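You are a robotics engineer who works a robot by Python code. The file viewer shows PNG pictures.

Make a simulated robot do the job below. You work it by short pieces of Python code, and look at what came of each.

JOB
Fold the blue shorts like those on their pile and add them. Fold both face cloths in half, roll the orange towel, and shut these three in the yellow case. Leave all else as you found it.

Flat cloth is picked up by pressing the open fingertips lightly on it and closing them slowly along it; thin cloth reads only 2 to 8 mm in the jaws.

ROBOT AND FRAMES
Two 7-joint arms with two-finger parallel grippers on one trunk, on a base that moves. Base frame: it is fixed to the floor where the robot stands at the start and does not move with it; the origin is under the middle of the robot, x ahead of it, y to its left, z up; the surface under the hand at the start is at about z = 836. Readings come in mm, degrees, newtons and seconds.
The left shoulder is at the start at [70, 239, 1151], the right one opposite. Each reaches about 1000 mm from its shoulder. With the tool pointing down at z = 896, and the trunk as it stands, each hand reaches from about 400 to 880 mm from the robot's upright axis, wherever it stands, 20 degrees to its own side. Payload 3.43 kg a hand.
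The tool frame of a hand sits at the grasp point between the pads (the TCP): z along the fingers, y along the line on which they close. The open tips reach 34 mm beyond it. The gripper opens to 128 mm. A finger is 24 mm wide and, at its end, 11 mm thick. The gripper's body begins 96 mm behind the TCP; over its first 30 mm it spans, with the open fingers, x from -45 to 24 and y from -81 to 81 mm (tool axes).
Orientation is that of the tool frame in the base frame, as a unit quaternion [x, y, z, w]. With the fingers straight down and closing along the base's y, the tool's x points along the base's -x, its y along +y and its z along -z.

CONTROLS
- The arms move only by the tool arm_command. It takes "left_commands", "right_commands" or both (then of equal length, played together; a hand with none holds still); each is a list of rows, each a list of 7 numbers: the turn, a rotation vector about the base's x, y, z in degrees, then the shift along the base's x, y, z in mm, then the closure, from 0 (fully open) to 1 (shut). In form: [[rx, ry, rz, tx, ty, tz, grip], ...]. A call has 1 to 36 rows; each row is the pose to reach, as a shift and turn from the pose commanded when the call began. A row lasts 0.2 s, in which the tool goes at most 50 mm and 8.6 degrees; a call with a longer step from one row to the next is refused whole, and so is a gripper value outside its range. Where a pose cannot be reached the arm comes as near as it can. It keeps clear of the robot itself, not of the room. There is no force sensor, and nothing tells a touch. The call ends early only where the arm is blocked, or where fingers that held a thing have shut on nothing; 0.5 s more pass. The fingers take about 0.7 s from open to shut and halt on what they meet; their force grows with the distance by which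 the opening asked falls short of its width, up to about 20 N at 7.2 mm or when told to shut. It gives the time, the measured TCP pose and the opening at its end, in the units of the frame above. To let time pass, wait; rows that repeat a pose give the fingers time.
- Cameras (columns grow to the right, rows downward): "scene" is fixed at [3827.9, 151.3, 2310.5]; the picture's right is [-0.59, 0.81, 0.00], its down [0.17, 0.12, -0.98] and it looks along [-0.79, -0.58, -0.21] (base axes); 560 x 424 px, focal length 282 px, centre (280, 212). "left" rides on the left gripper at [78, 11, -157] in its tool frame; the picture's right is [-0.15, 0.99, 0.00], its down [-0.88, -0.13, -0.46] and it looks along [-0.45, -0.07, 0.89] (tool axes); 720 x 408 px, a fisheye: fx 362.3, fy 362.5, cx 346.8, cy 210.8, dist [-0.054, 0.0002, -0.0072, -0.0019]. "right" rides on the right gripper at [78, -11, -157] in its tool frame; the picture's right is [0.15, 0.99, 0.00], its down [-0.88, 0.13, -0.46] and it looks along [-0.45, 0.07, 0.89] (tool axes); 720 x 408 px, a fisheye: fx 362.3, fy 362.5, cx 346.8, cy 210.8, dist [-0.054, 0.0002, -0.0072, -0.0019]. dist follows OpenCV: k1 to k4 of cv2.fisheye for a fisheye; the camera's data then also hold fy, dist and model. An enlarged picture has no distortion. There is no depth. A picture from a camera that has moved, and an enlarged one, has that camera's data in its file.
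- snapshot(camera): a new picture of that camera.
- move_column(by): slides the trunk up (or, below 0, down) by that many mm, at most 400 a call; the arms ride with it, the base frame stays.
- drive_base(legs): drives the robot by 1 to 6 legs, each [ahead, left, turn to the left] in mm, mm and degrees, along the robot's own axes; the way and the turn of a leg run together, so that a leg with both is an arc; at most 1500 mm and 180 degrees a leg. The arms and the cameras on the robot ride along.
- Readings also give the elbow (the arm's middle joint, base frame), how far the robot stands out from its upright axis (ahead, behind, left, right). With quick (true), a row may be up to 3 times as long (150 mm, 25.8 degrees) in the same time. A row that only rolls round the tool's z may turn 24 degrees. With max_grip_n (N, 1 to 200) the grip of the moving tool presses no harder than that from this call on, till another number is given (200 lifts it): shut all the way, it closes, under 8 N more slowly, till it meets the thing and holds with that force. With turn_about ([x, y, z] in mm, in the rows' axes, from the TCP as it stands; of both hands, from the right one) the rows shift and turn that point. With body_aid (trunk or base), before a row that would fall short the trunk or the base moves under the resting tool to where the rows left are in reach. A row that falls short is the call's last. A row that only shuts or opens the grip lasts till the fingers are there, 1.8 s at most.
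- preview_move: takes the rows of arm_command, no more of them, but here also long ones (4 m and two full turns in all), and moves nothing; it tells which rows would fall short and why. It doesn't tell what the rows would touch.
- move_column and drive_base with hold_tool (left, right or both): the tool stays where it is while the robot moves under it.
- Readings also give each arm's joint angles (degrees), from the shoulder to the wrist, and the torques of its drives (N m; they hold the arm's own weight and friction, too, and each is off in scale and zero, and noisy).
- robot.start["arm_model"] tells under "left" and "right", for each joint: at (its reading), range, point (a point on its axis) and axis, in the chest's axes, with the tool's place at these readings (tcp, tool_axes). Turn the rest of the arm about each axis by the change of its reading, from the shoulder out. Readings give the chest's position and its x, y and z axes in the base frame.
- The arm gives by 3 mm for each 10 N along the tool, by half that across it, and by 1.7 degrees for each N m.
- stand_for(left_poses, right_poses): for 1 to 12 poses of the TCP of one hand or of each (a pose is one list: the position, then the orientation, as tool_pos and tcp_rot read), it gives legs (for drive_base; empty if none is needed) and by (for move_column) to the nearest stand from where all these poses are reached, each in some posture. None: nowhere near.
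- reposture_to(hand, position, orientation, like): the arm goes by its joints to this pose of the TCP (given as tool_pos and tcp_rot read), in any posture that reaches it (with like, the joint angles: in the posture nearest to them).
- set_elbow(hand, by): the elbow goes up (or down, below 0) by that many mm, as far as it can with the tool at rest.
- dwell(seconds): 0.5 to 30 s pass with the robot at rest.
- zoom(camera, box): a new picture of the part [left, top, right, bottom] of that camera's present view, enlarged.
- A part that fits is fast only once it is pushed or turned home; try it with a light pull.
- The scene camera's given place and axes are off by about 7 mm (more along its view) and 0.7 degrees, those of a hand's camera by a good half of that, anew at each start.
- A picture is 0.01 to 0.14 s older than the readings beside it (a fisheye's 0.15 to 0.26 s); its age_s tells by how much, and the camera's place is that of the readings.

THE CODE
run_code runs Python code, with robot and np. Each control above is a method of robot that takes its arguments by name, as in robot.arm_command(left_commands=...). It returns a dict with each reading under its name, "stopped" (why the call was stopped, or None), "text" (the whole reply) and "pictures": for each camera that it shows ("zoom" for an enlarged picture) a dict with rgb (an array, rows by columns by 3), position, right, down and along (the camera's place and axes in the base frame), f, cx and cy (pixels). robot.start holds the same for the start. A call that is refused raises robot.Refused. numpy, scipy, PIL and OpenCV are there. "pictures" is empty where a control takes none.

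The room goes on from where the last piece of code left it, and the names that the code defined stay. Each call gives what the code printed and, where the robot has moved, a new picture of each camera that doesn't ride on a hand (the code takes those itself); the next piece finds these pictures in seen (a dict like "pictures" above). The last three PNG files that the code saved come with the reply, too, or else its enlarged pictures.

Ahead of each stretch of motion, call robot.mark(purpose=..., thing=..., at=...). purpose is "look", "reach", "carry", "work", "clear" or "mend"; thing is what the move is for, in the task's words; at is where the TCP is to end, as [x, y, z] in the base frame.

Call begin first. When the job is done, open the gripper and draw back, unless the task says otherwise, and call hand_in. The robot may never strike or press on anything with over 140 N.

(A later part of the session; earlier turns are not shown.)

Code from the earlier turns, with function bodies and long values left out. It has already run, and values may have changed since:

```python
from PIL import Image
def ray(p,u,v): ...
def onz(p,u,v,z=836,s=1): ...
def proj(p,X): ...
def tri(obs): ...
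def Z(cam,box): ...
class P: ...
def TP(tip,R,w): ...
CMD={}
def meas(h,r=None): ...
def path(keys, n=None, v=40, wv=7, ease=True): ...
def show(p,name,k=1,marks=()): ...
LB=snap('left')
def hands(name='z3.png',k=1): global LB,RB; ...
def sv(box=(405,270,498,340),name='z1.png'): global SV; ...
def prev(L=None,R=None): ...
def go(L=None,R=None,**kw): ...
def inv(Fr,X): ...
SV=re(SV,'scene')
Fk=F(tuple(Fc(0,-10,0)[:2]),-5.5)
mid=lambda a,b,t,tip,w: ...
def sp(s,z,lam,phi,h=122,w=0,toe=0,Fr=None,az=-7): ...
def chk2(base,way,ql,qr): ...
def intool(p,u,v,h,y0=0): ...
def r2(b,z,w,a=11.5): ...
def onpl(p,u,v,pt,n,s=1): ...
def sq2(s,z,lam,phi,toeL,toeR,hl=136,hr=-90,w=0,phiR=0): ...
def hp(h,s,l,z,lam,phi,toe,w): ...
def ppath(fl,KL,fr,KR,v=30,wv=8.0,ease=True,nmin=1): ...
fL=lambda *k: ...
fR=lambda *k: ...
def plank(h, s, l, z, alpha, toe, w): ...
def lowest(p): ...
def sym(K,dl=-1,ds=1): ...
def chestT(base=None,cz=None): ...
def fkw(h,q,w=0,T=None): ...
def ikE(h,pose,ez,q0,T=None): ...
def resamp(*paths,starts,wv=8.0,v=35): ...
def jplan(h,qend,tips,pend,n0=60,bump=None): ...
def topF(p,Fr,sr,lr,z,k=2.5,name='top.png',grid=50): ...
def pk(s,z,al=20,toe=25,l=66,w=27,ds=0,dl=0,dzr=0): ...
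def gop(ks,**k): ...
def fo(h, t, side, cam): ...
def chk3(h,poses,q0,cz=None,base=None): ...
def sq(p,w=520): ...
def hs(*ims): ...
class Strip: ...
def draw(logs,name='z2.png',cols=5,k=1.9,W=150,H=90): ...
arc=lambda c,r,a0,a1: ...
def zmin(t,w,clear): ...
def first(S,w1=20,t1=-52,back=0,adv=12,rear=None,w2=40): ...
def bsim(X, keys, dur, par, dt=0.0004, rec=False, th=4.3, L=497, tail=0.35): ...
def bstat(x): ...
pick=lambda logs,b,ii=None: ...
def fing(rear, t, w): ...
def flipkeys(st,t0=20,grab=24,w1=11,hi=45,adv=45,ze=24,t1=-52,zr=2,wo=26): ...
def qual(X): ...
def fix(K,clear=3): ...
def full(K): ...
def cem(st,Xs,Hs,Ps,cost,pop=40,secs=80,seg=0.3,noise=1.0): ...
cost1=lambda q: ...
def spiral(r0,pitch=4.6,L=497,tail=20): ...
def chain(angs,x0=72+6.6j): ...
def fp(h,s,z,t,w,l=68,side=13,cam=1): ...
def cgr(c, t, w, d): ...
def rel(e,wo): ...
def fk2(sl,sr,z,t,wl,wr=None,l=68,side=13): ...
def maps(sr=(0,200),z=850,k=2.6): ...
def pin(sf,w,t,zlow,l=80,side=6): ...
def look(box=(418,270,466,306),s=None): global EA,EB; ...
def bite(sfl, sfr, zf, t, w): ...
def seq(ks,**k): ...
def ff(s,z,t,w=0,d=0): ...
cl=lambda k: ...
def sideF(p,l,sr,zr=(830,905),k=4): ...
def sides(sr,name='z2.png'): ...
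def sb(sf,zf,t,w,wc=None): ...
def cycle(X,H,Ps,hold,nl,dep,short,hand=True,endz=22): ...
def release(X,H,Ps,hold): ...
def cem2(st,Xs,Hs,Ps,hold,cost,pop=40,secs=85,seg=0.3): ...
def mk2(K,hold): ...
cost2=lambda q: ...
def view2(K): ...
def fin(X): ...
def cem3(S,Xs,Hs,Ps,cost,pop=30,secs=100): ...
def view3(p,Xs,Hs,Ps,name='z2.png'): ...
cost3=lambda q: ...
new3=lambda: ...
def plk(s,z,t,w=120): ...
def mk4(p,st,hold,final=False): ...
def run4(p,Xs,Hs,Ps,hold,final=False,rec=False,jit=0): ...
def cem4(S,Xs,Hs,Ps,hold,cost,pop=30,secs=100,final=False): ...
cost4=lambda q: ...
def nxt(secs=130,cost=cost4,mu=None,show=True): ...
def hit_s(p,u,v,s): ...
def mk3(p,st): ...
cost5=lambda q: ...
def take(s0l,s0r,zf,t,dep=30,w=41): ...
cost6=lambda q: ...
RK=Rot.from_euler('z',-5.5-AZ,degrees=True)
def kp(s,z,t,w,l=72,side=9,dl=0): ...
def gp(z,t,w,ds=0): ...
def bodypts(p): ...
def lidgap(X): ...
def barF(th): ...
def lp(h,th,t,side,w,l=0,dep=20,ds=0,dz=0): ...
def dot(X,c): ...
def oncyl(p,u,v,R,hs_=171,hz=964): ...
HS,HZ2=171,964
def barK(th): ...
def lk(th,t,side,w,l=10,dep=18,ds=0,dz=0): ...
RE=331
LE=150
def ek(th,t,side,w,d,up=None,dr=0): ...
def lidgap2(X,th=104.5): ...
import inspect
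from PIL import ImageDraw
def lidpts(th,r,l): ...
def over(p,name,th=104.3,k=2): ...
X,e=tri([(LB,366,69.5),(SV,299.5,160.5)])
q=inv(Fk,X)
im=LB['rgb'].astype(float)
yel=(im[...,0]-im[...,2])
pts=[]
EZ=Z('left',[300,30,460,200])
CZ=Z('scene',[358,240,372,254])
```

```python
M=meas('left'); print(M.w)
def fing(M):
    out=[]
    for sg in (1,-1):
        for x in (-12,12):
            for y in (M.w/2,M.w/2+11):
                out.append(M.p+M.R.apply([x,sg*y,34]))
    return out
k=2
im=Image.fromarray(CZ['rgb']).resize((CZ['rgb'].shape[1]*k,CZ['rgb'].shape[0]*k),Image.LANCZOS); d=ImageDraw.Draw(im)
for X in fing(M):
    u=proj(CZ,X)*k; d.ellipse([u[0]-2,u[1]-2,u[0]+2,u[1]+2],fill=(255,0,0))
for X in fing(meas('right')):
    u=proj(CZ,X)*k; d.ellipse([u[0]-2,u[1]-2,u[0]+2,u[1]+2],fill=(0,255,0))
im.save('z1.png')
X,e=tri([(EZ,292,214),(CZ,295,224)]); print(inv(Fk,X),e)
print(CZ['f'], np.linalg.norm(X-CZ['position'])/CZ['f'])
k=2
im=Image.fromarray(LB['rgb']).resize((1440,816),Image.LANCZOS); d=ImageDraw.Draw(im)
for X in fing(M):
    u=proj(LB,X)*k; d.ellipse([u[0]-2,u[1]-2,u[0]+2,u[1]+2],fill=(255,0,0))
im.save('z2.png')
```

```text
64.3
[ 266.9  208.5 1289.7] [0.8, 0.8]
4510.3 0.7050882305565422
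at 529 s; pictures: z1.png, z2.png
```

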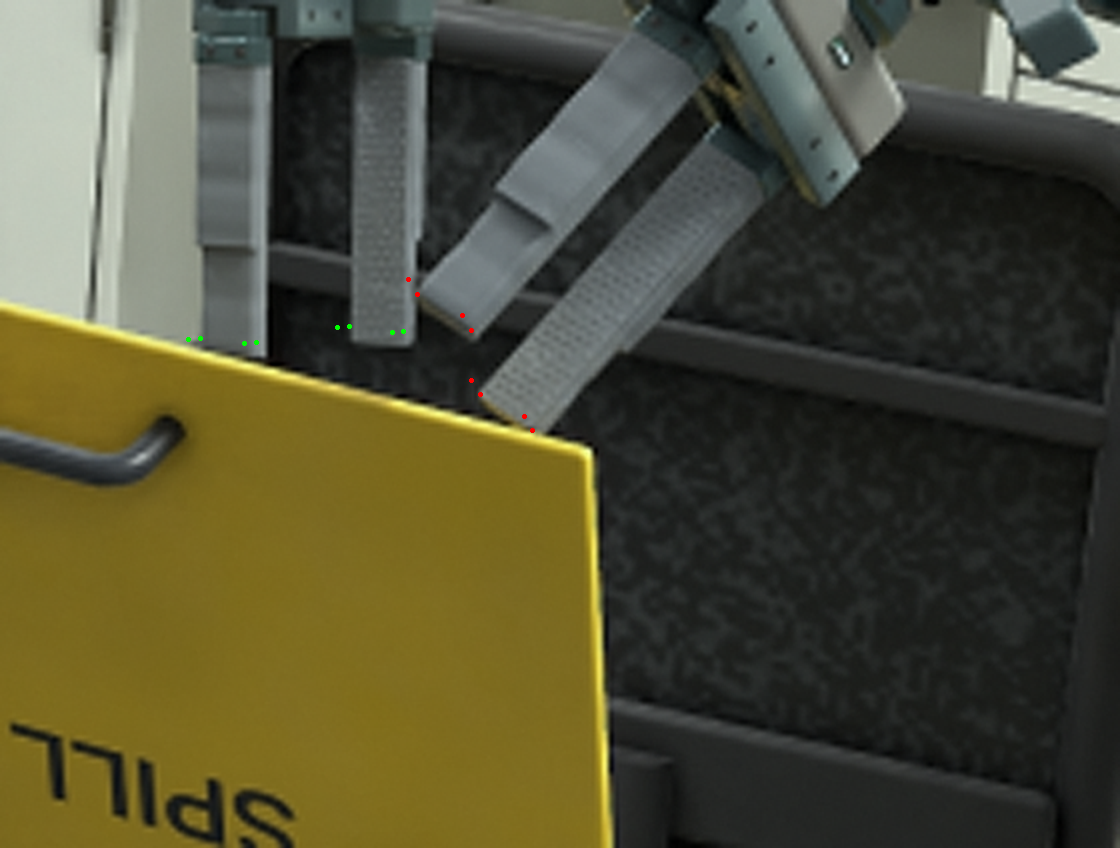

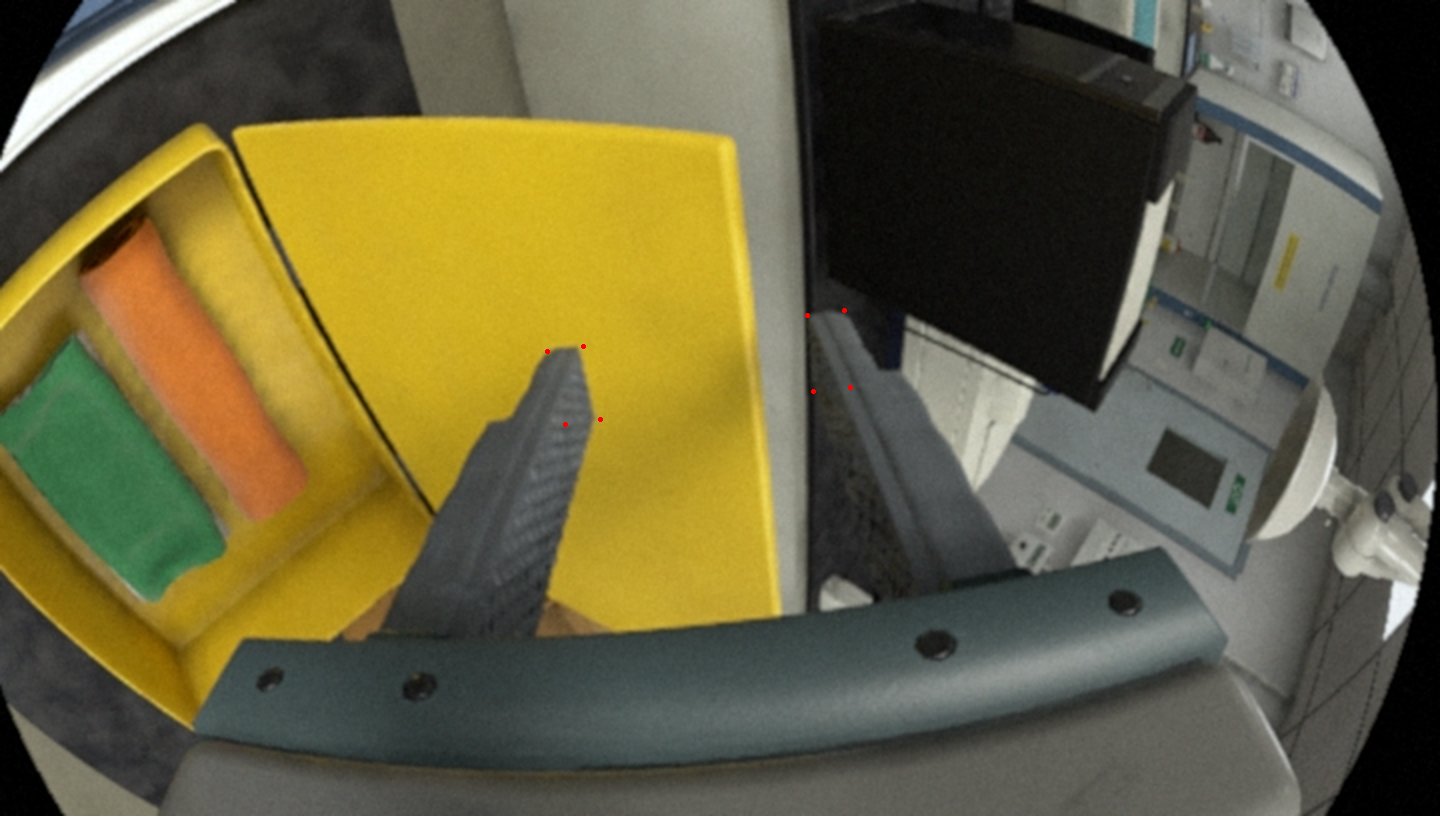

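```python
X,e=tri([(EZ,292,214),(CZ,290,217)]); print('corner',inv(Fk,X),e)
EZ2=Z('left',[60,30,180,150]); show(EZ2,'z2.png',1)
CZ2=Z('scene',[360,262,384,286]); show(CZ2,'z1.png',2)
RZ=Z('right',[0,0,330,330]); show(RZ,'z3.png',1)
```

```text
corner [ 266.6  206.8 1292. ] [2.0, 2.0]
at 529 s; pictures: z2.png, z1.png, z3.png
```

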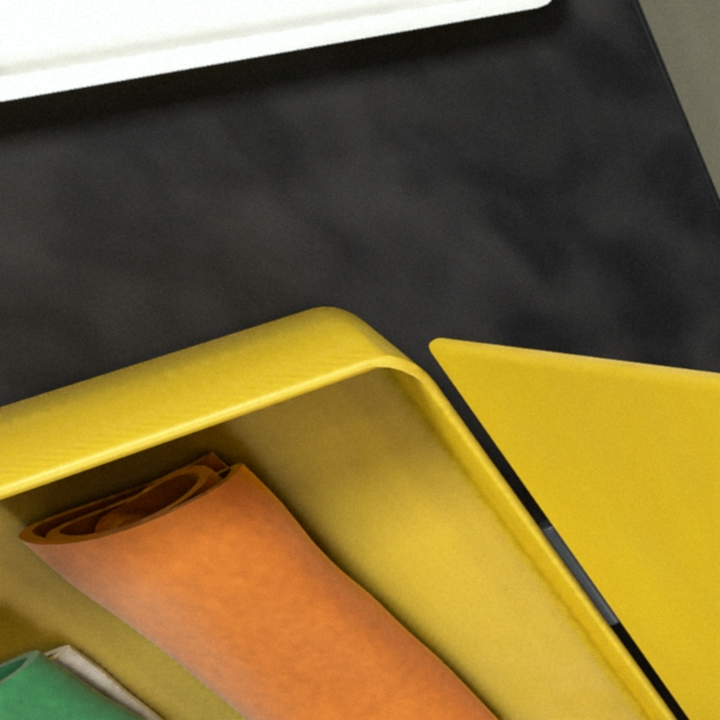

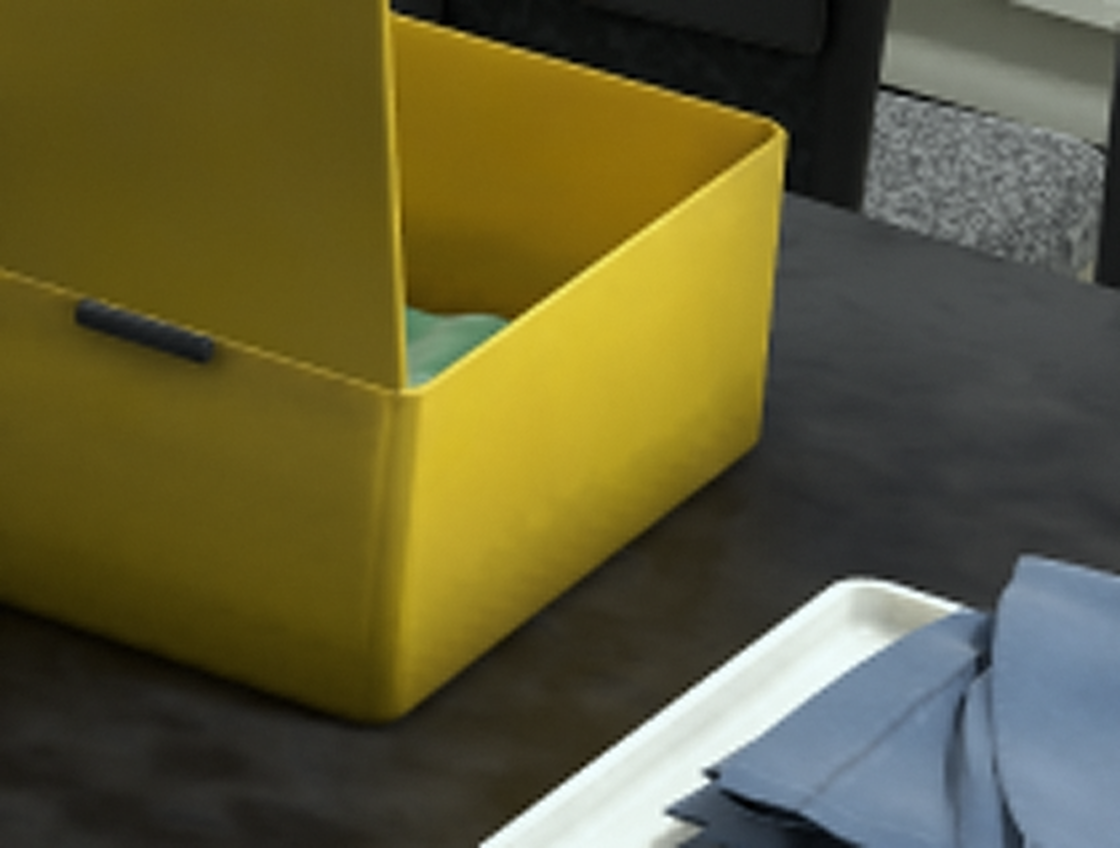

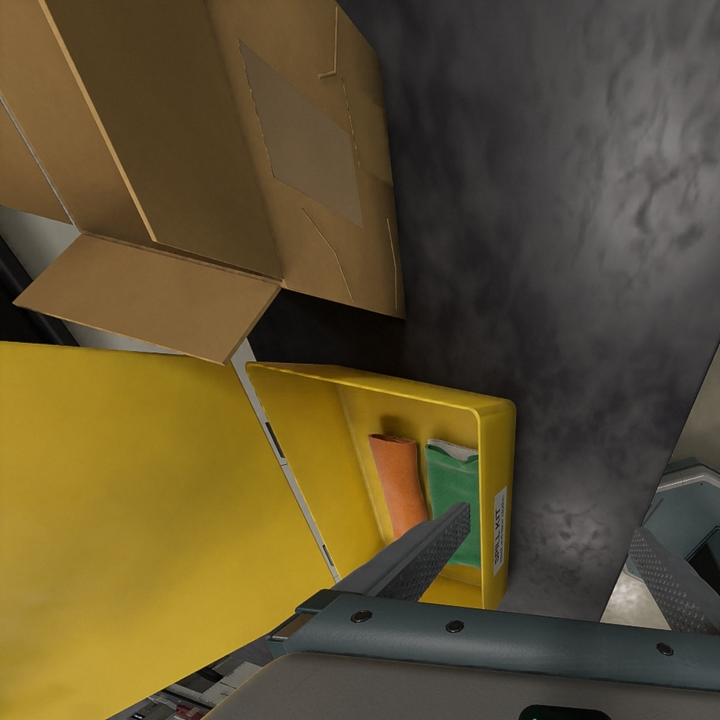

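```python
kf=CZ2['f']/CZ['f']
for c in (0,1):
    dx,dy=-5*kf*c,-7*kf*c
    for nm,a,b in (('lid low corner',(433,344),(404/2,388/2)),('hinge L end',(546,527),(213/2,351/2)),('hinge R end',(614,622),(80/2,312/2)),('rim back corner',(395,362),(405/2,395/2))):
        X,e=tri([(EZ2,*a),(CZ2,b[0]+dx,b[1]+dy)]); print(c,nm,inv(Fk,X),e)
# front rim from right camera + scene
for (u,v) in ((479,420),(479,480),(481,560),(484,600)):
    print('rim',[inv(Fk,onz(RZ,u,v,z)) for z in (964,968)])
for (u,v) in ((515,410),(513,480),(509,560)):
    print('foot',[inv(Fk,onz(RZ,u,v,z)) for z in (836,)])
for c in (0,1):
    dx,dy=-5*kf*c,-7*kf*c
    print('front corner',[inv(Fk,onz(CZ2,780/2+dx,127/2+dy,z)) for z in (964,968,972)])
```

```text
0 lid low corner [179.8 208.5 970.1] [1.6, 1.6]
0 hinge L end [175.3 134.8 960. ] [2.7, 2.7]
0 hinge R end [175.7  84.5 959.1] [2.1, 2.1]
0 rim back corner [166.5 204.7 961.3] [0.6, 0.6]
1 lid low corner [180.1 207.2 974.1] [0.7, 0.7]
1 hinge L end [175.8 133.4 963.7] [0.1, 0.1]
1 hinge R end [176.1  83.1 962.6] [0.6, 0.6]
1 rim back corner [167.1 203.2 965.4] [1.7, 1.7]
rim [array([-155.4, -199.5,  964. ]), array([-157.5, -200.3,  968. ])]
rim [array([-153.5, -125.9,  964. ]), array([-155.4, -127.7,  968. ])]
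rim [array([-153.2,   11.2,  964. ]), array([-155.3,    7.6,  968. ])]
rim [array([-157.1,  105.1,  964. ]), array([-159.1,  100.4,  968. ])]
foot [array([-153.8, -198.1,  836. ])]
foot [array([-156.6,  -84.2,  836. ])]
foot [array([-157.1,  102.9,  836. ])]
front corner [array([-149.6,  208.1,  964. ]), array([-140.2,  211.6,  968. ]), array([-130.8,  215.1,  972. ])]
front corner [array([-159.9,  199.8,  964. ]), array([-150.5,  203.4,  968. ]), array([-141.,  207.,  972.])]
at 529 s; pictures: none, as the robot has not moved
```

```python
HS,HZ2,RE=175.5,963.5,338
def ek(th,t,side,w,d,up=None,dr=0):
    a=np.radians(th+0.4); E=Fk(HS-(RE+dr)*np.cos(a),LE,HZ2+(RE+dr)*np.sin(a)); u=np.radians(t); es=Fk(1,0,0)-Fk(0,0,0)
    f=np.sin(u)*es+[0,0,-np.cos(u)]; y=np.cos(u)*es+[0,0,np.sin(u)]; up=w/2 if up is None else up
    return TP(E+d*f+(up-w/2)*y,RK*fo('left',t,side,1),w)
def clear2(p,th):
    # in the s-z plane: gap of the 8 tip corners to the lid plate (signed: + = inner side), depth along the lid from its edge
    a=np.radians(th+0.4); u=np.array([-np.cos(a),np.sin(a)]); n=np.array([-np.sin(a),-np.cos(a)]); out=[]
    for sg in (1,-1):
        for x in (-12,12):
            q=inv(Fk,p.p+p.R.apply([x,sg*p.w/2,34])); r=np.array([q[0]-HS,q[2]-HZ2]); out.append((round(r@n,1),round(RE-r@u,1)))
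    return out
tab=[(105,42,20,62,20,9),(97,42,20,54,21,4),(88,42,20,44,22,4),(76,42,20,33,22,4),(62,42,20,24,23,5),(48,42,20,20,24,9),(34,42,20,22,23,15),(20,42,20,28,22,24),(10,42,19,32,19,28),(5,42,18,32,16,28)]
KS=[ek(*r) for r in tab]
for r,k in zip(tab,KS): print(r,inv(Fk,k.tip()),clear2(k,r[0]))
k0=ek(105,42,20,64,-8,14)
L=path([CMD['left'],k0,KS[0]],v=20)+path(KS,v=32)
print(len(L),prev(L))
```

```text
(105, 42, 20, 62, 20, 9) [ 262.3  150.  1259.8] [(np.float64(-18.3), np.float64(1.0)), (np.float64(-25.2), np.float64(5.4)), (np.float64(15.2), np.float64(53.2)), (np.float64(8.3), np.float64(57.6))]
(97, 42, 20, 54, 21, 4) [ 216.   150.  1267.7] [(np.float64(-15.4), np.float64(8.0)), (np.float64(-21.7), np.float64(13.3)), (np.float64(19.7), np.float64(48.9)), (np.float64(13.5), np.float64(54.3))]
(88, 42, 20, 44, 22, 4) [ 167.4  150.  1273. ] [(np.float64(-14.6), np.float64(11.1)), (np.float64(-20.0), np.float64(17.3)), (np.float64(18.9), np.float64(39.6)), (np.float64(13.5), np.float64(45.8))]
(76, 42, 20, 33, 22, 4) [ 101.5  150.  1267.3] [(np.float64(-12.1), np.float64(13.8)), (np.float64(-16.0), np.float64(21.1)), (np.float64(17.0), np.float64(29.5)), (np.float64(13.1), np.float64(36.8))]
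(62, 42, 20, 24, 23, 5) [  29.1  150.  1241.3] [(np.float64(-9.6), np.float64(17.1)), (np.float64(-11.6), np.float64(25.1)), (np.float64(13.7), np.float64(23.0)), (np.float64(11.7), np.float64(31.0))]
(48, 42, 20, 20, 24, 9) [ -33.6  150.  1197.8] [(np.float64(-9.1), np.float64(19.8)), (np.float64(-9.2), np.float64(28.0)), (np.float64(10.9), np.float64(20.0)), (np.float64(10.8), np.float64(28.2))]
(34, 42, 20, 22, 23, 15) [ -85.  150. 1140.] [(np.float64(-10.2), np.float64(21.9)), (np.float64(-8.2), np.float64(29.8)), (np.float64(11.2), np.float64(16.8)), (np.float64(13.2), np.float64(24.7))]
(20, 42, 20, 28, 22, 24) [-119.1  150.  1071.7] [(np.float64(-13.0), np.float64(27.0)), (np.float64(-9.2), np.float64(34.2)), (np.float64(11.9), np.float64(14.0)), (np.float64(15.7), np.float64(21.3))]
(10, 42, 19, 32, 19, 28) [-135.3  150.  1018.4] [(np.float64(-12.9), np.float64(29.1)), (np.float64(-8.2), np.float64(35.2)), (np.float64(12.4), np.float64(9.5)), (np.float64(17.2), np.float64(15.7))]
(5, 42, 18, 32, 16, 28) [-141.4  150.   991.4] [(np.float64(-12.3), np.float64(28.0)), (np.float64(-7.3), np.float64(33.5)), (np.float64(11.3), np.float64(6.4)), (np.float64(16.3), np.float64(11.8))]
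21 True
at 529 s; pictures: scene
```

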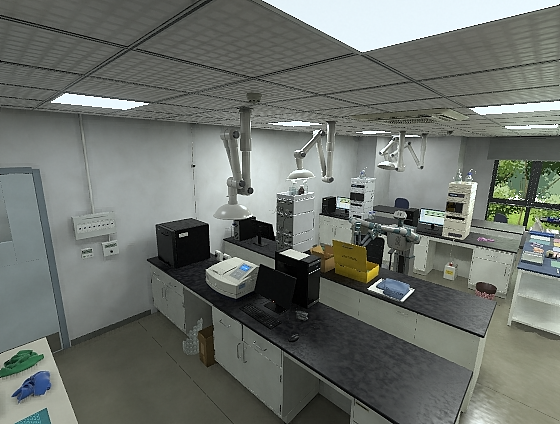

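```python
robot.mark(purpose='reach',thing='yellow case lid',at=[float(x) for x in KS[0].p.round()])
L=path([CMD['left'],k0,KS[0]],v=20)
r=go(L)
M=meas('left'); print(inv(Fk,M.tip()),M.w,r['stopped'] if r else None)
hands(); sv((340,225,390,275))
```

```text
t 530.5 stopped None base [-4.7, -640.4, -20.1]
  left tip [ 952.2 -838.7 1260.4] err [-0.2  0.1  0.7] 0.3 w 61.4 q [111, 15, -106, 45, 99, -54, -51] elb [544.0, -499.0, 1395.0]
  right tip [  377.5 -1094.6  1100.2] err [-0.5  0.3  0.3] 0.1 w 128.0 q [116, 65, -102, 124, 103, -79, -48] elb [29.0, -1308.0, 1333.0]
Traceback (most recent call last):
  File "code282", line 4, in <module>
    M=meas('left'); print(inv(Fk,M.tip()),M.w,r['stopped'] if r else None)
                                              ~^^^^^^^^^^^
TypeError: 'bool' object is not subscriptable
at 530 s; pictures: scene
```

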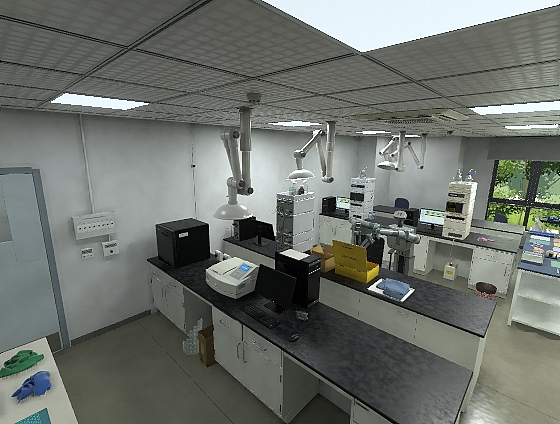

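```python
hands(); sv((350,228,380,258)); EZ=Z('left',[240,80,480,320]); show(EZ,'z2.png',1)
```

```text
at 530 s; pictures: z3.png, z1.png, z2.png
```

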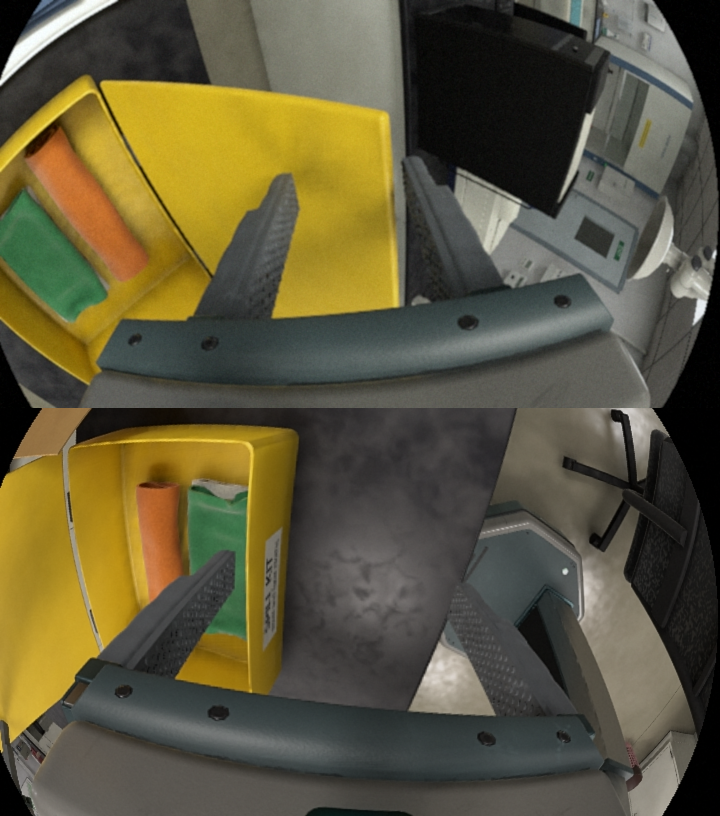

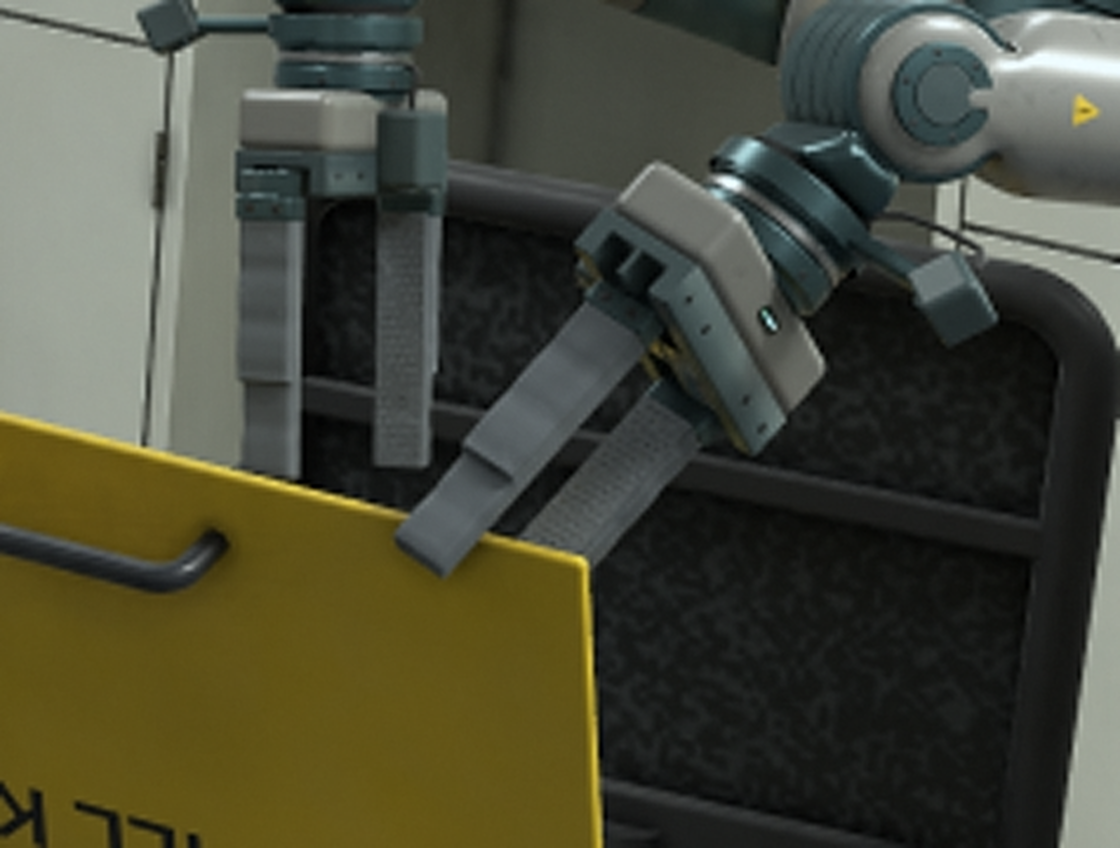

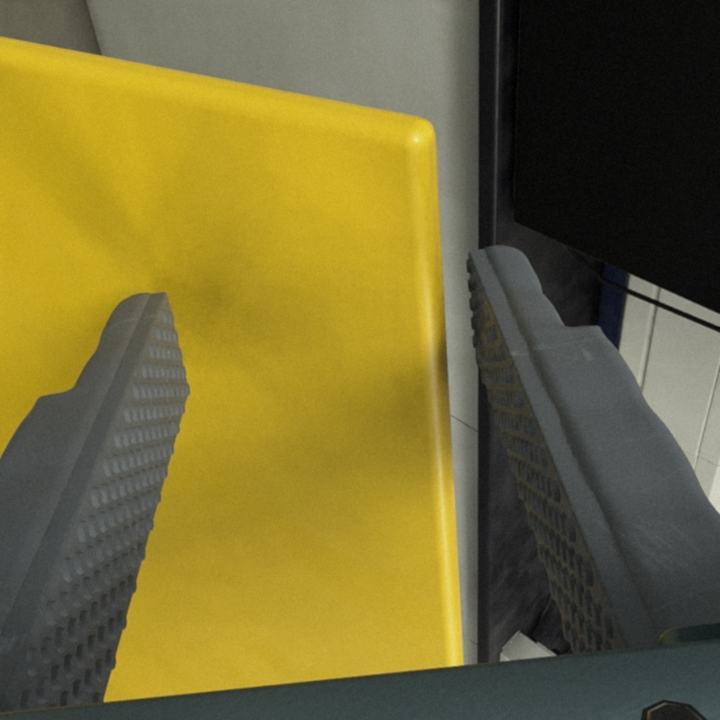

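```python
robot.mark(purpose='work',thing='yellow case lid',at=[float(x) for x in KS[-1].p.round()])
L=path([CMD['left']]+KS[1:],v=24)
print(len(L))
go(L)
M=meas('left'); print(inv(Fk,M.tip()),M.w)
hands(); sv((340,245,395,295)); EZ=Z('left',[200,40,520,360]); show(EZ,'z2.png',1)
```

```text
24
t 535.8 stopped None base [-4.7, -640.4, -20.1]
  left tip [ 549.8 -798.6  991.8] err [-0.9  1.6  0.3] 0.2 w 32.6 q [107, 20, -122, 136, 37, -78, 48] elb [561.0, -461.0, 1351.0]
  right tip [  377.5 -1094.6  1100.1] err [-0.5  0.3  0.2] 0.1 w 128.0 q [116, 65, -102, 124, 103, -79, -48] elb [30.0, -1308.0, 1334.0]
[-142.4  151.4  991.8] 32.6
at 536 s; pictures: scene, z3.png, z1.png, z2.png
```

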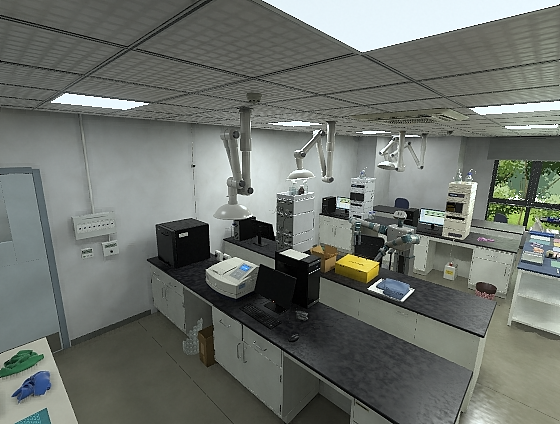

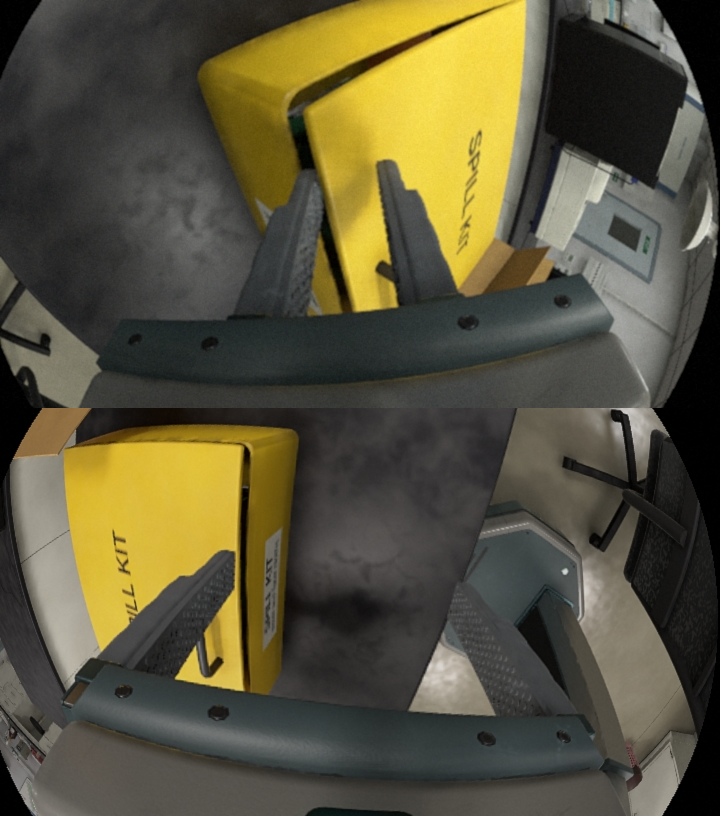

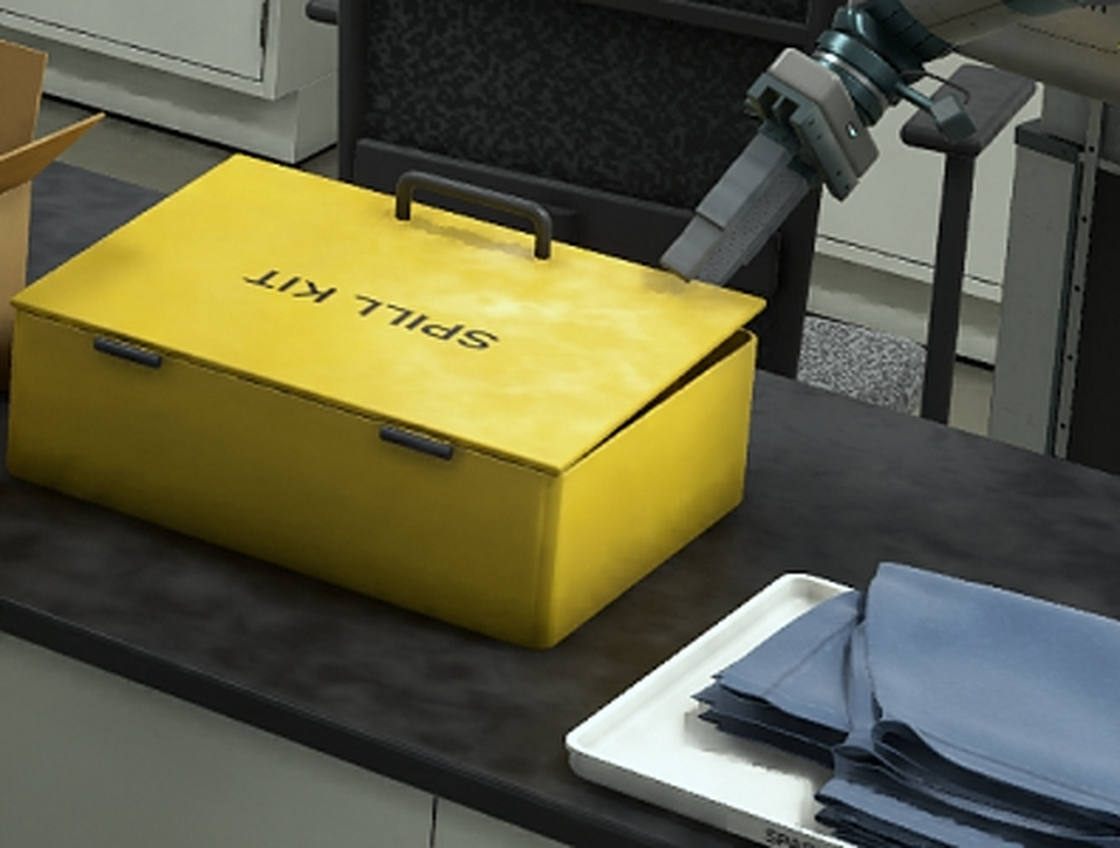

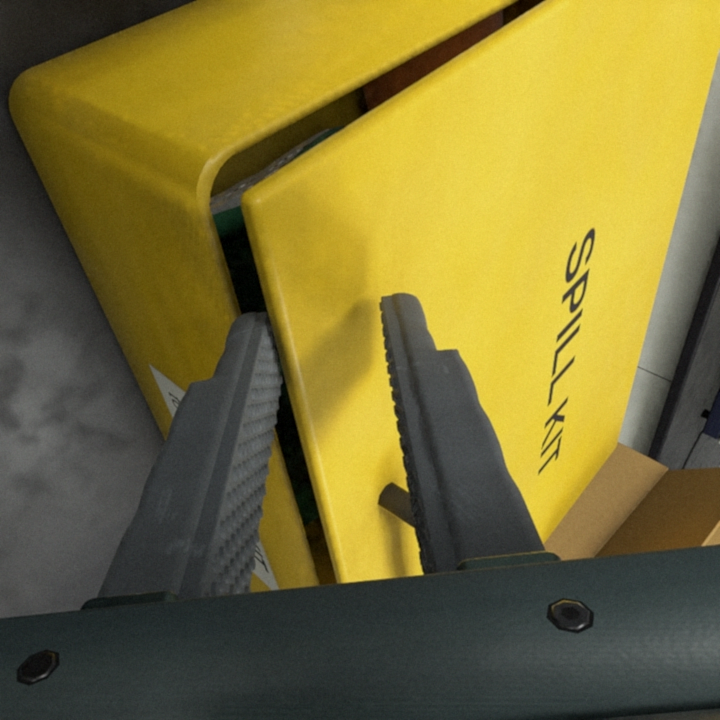

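```python
M=meas('left')
for X in fing(M): print(inv(Fk,X))
E2=Z('left',[260,90,380,260]); 
im=Image.fromarray(E2['rgb']); d=ImageDraw.Draw(im)
for l in np.linspace(40,200,17):
    u=proj(E2,Fk(-157,l,965)); d.ellipse([u[0]-2,u[1]-2,u[0]+2,u[1]+2],fill=(255,0,0))
    u=proj(E2,Fk(-161,l,990)); d.ellipse([u[0]-2,u[1]-2,u[0]+2,u[1]+2],fill=(0,0,255))
for X in fing(M):
    u=proj(E2,X); d.ellipse([u[0]-2,u[1]-2,u[0]+2,u[1]+2],fill=(0,255,0))
im.save('z2.png')
C2=Z('scene',[366,254,384,268]); im=Image.fromarray(C2['rgb']).resize((C2['rgb'].shape[1]*2,C2['rgb'].shape[0]*2),Image.LANCZOS); d=ImageDraw.Draw(im)
for X in fing(M):
    u=proj(C2,X)*2; d.ellipse([u[0]-2,u[1]-2,u[0]+2,u[1]+2],fill=(255,0,0))
im.save('z1.png')
R2=Z('right',[200,10,310,140]); show(R2,'z3.png',1)
```

```text
[-132.8  139.9 1005.5]
[-124.7  139.9 1012.8]
[-127.8  162.7  999.9]
[-119.6  162.7 1007.3]
[-157.   140.   983.6]
[-165.2  140.   976.3]
[-152.   162.8  978.1]
[-160.2  162.8  970.7]
at 536 s; pictures: z2.png, z1.png, z3.png
```

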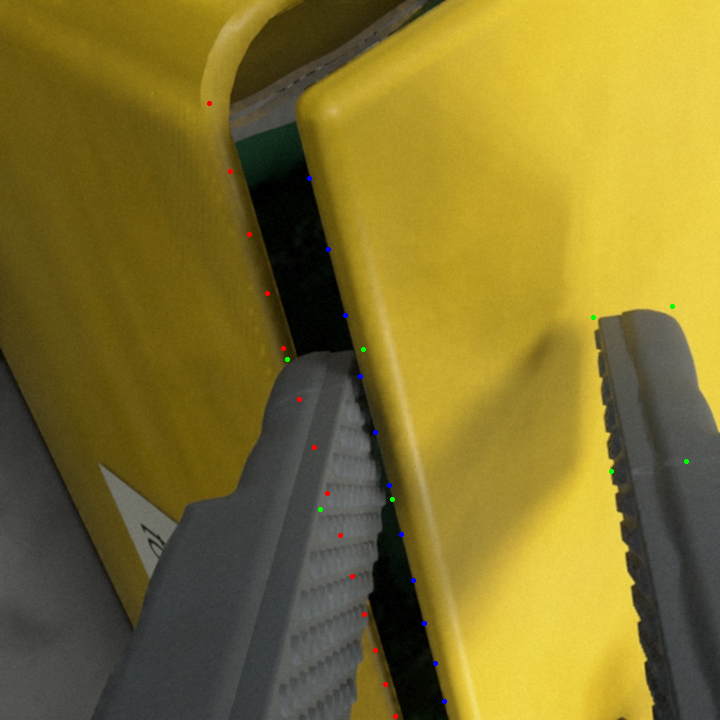

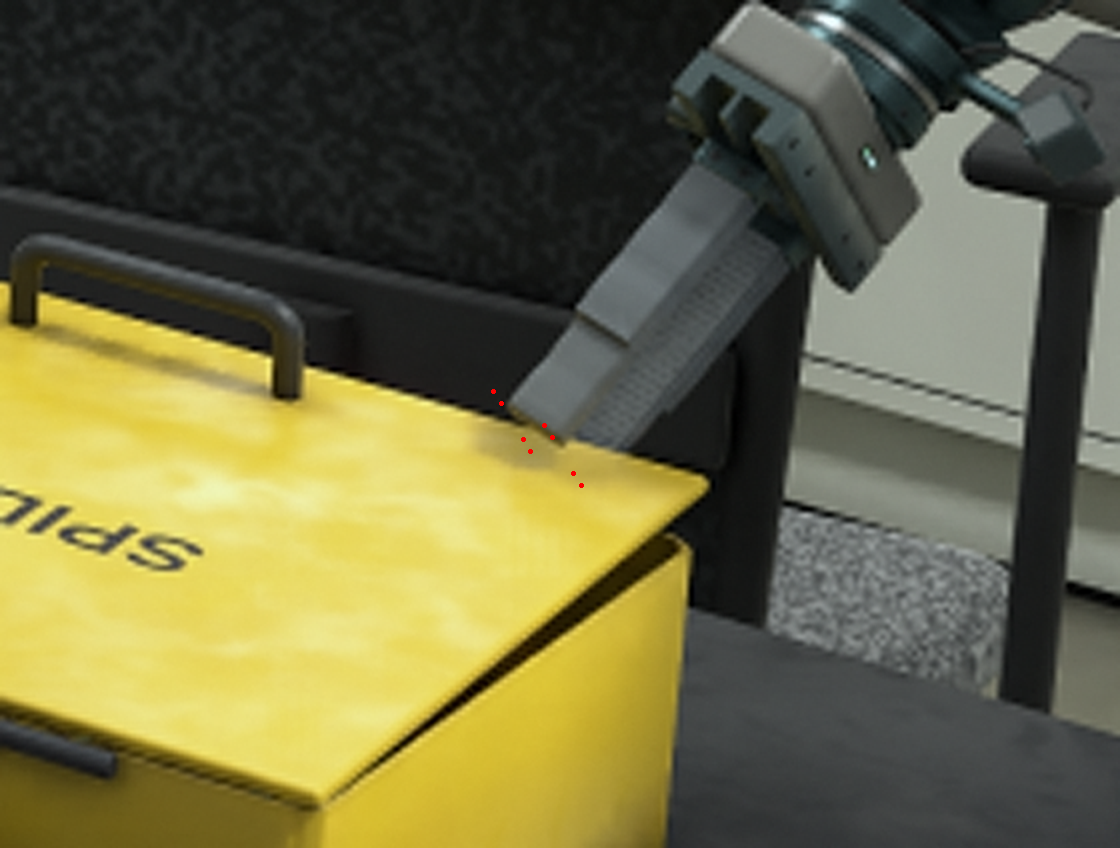

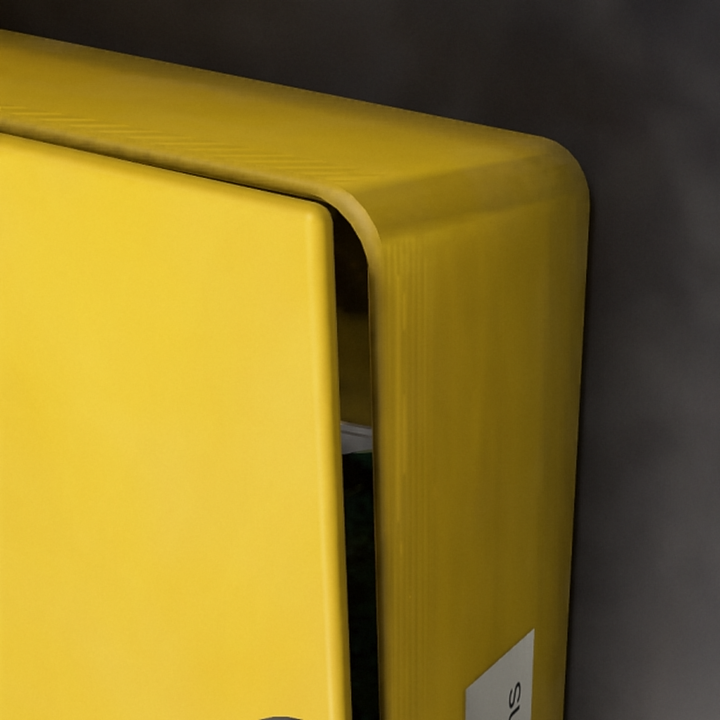

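```python
es=Fk(1,0,0)-Fk(0,0,0); c=CMD['left']
def sh(ds,dz,w=None,dl=0): return P(c.p+ds*es+dl*(Fk(0,1,0)-Fk(0,0,0))+np.array([0,0,dz]),c.R,c.w if w is None else w)
K=[c,sh(-4,-6),sh(-10,-12),sh(-19,-16)]
robot.mark(purpose='work',thing='yellow case lid',at=[float(x) for x in K[-1].p.round()])
L=path(K,v=4)
print(len(L)); go(L)
hands(); sv((340,245,395,295)); EZ=Z('left',[200,40,520,360]); show(EZ,'z2.png',1)
```

```text
7
t 538.0 stopped None base [-4.7, -640.4, -20.1]
  left tip [ 530.8 -796.6  975.7] err [-1.   1.7  0.2] 0.2 w 32.3 q [104, 18, -123, 138, 35, -81, 51] elb [563.0, -477.0, 1336.0]
  right tip [  377.5 -1094.5  1100.1] err [-0.5  0.4  0.2] 0.1 w 128.0 q [116, 65, -102, 124, 103, -79, -48] elb [30.0, -1308.0, 1333.1]
at 538 s; pictures: scene, z3.png, z1.png, z2.png
```

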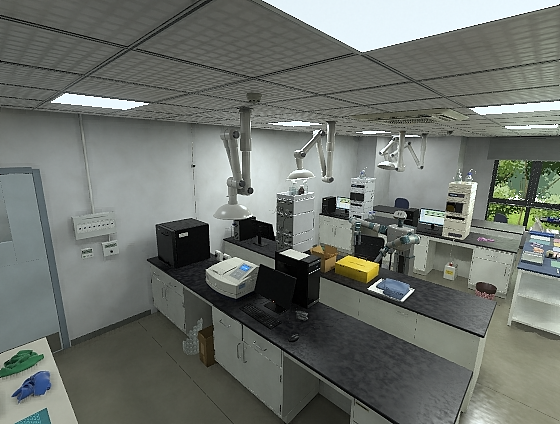

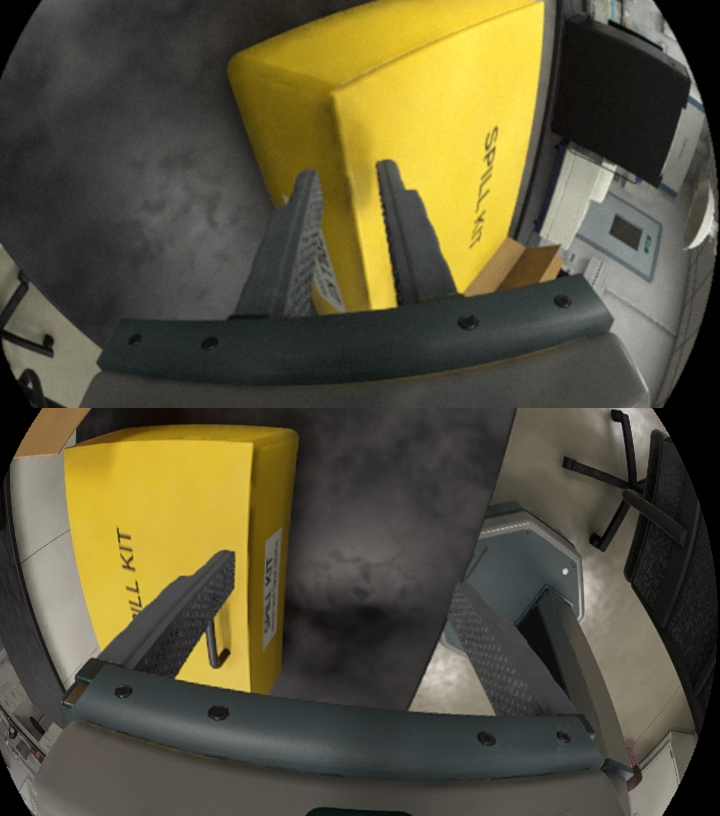

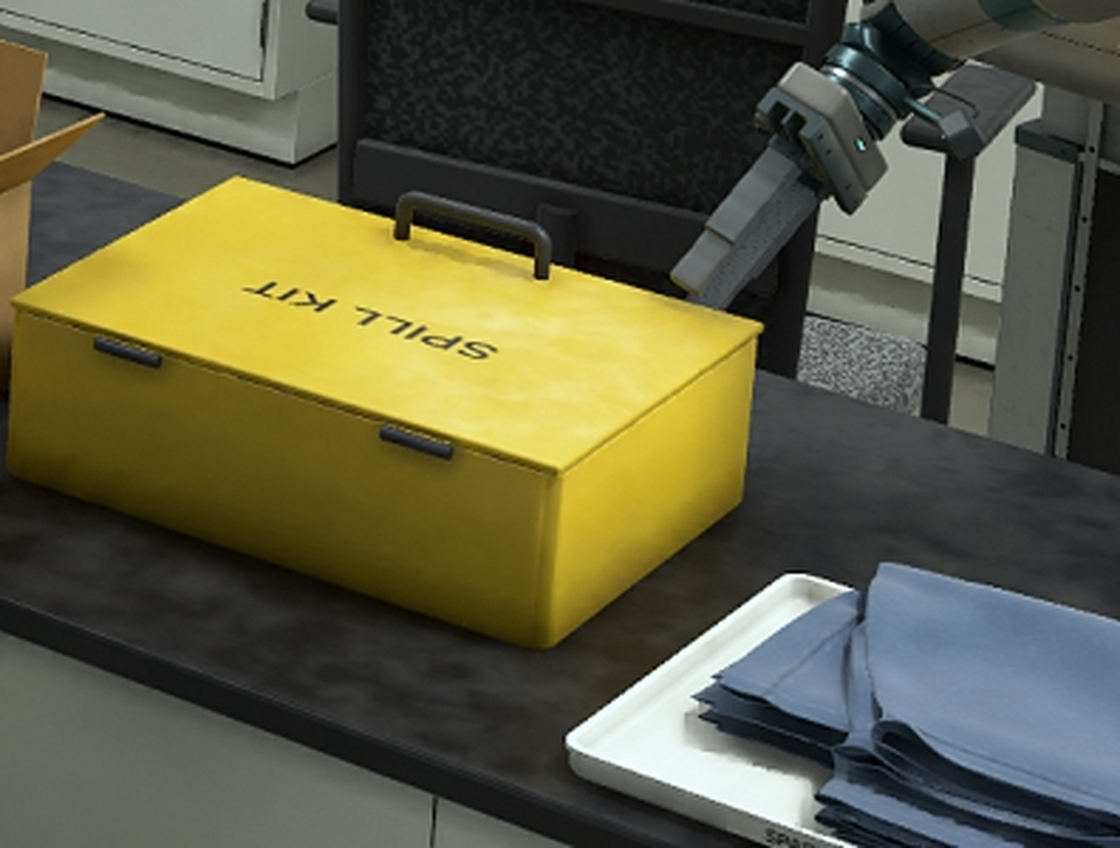

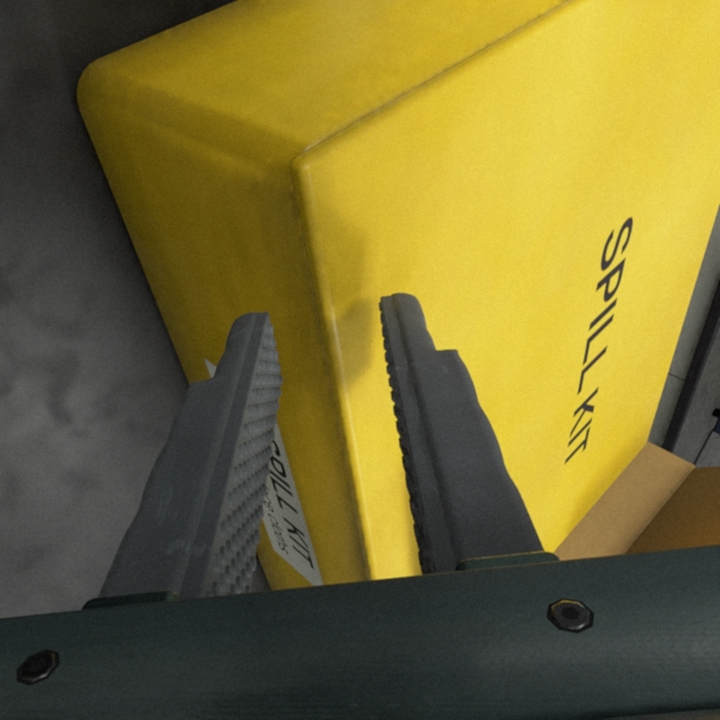

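```python
c=CMD['left']
K=[c,sh(-20,22,w=60),TP(Fk(-235,195,1100),RK*fo('left',18,12,1),128)]
L=path(K,v=30)
print(len(L),prev(L))
robot.mark(purpose='clear',thing='yellow case lid',at=[float(x) for x in K[-1].p.round()])
go(L)
hands(); sv((305,225,430,320))
S0=robot.start['pictures']['scene']['rgb']; S1=robot.snapshot(camera='scene')['pictures']['scene']['rgb']
b=(290,190,510,330)
Image.fromarray(np.vstack([S0[b[1]:b[3],b[0]:b[2]],S1[b[1]:b[3],b[0]:b[2]]])).resize(((b[2]-b[0])*4,(b[3]-b[1])*8),Image.LANCZOS).save('z2.png')
```

```text
6 True
t 539.9 stopped None base [-4.7, -640.3, -20.1]
  left tip [ 461.6 -746.1 1100.2] err [-0.3  0.3  0.2] 0.2 w 128.0 q [123, 29, -106, 137, 88, -68, 32] elb [519.0, -387.0, 1453.0]
  right tip [  377.6 -1094.7  1100.1] err [-0.4  0.1  0.1] 0.1 w 128.0 q [116, 65, -102, 124, 103, -79, -48] elb [30.0, -1308.0, 1333.1]
at 540 s; pictures: scene, z3.png, z1.png, z2.png
```

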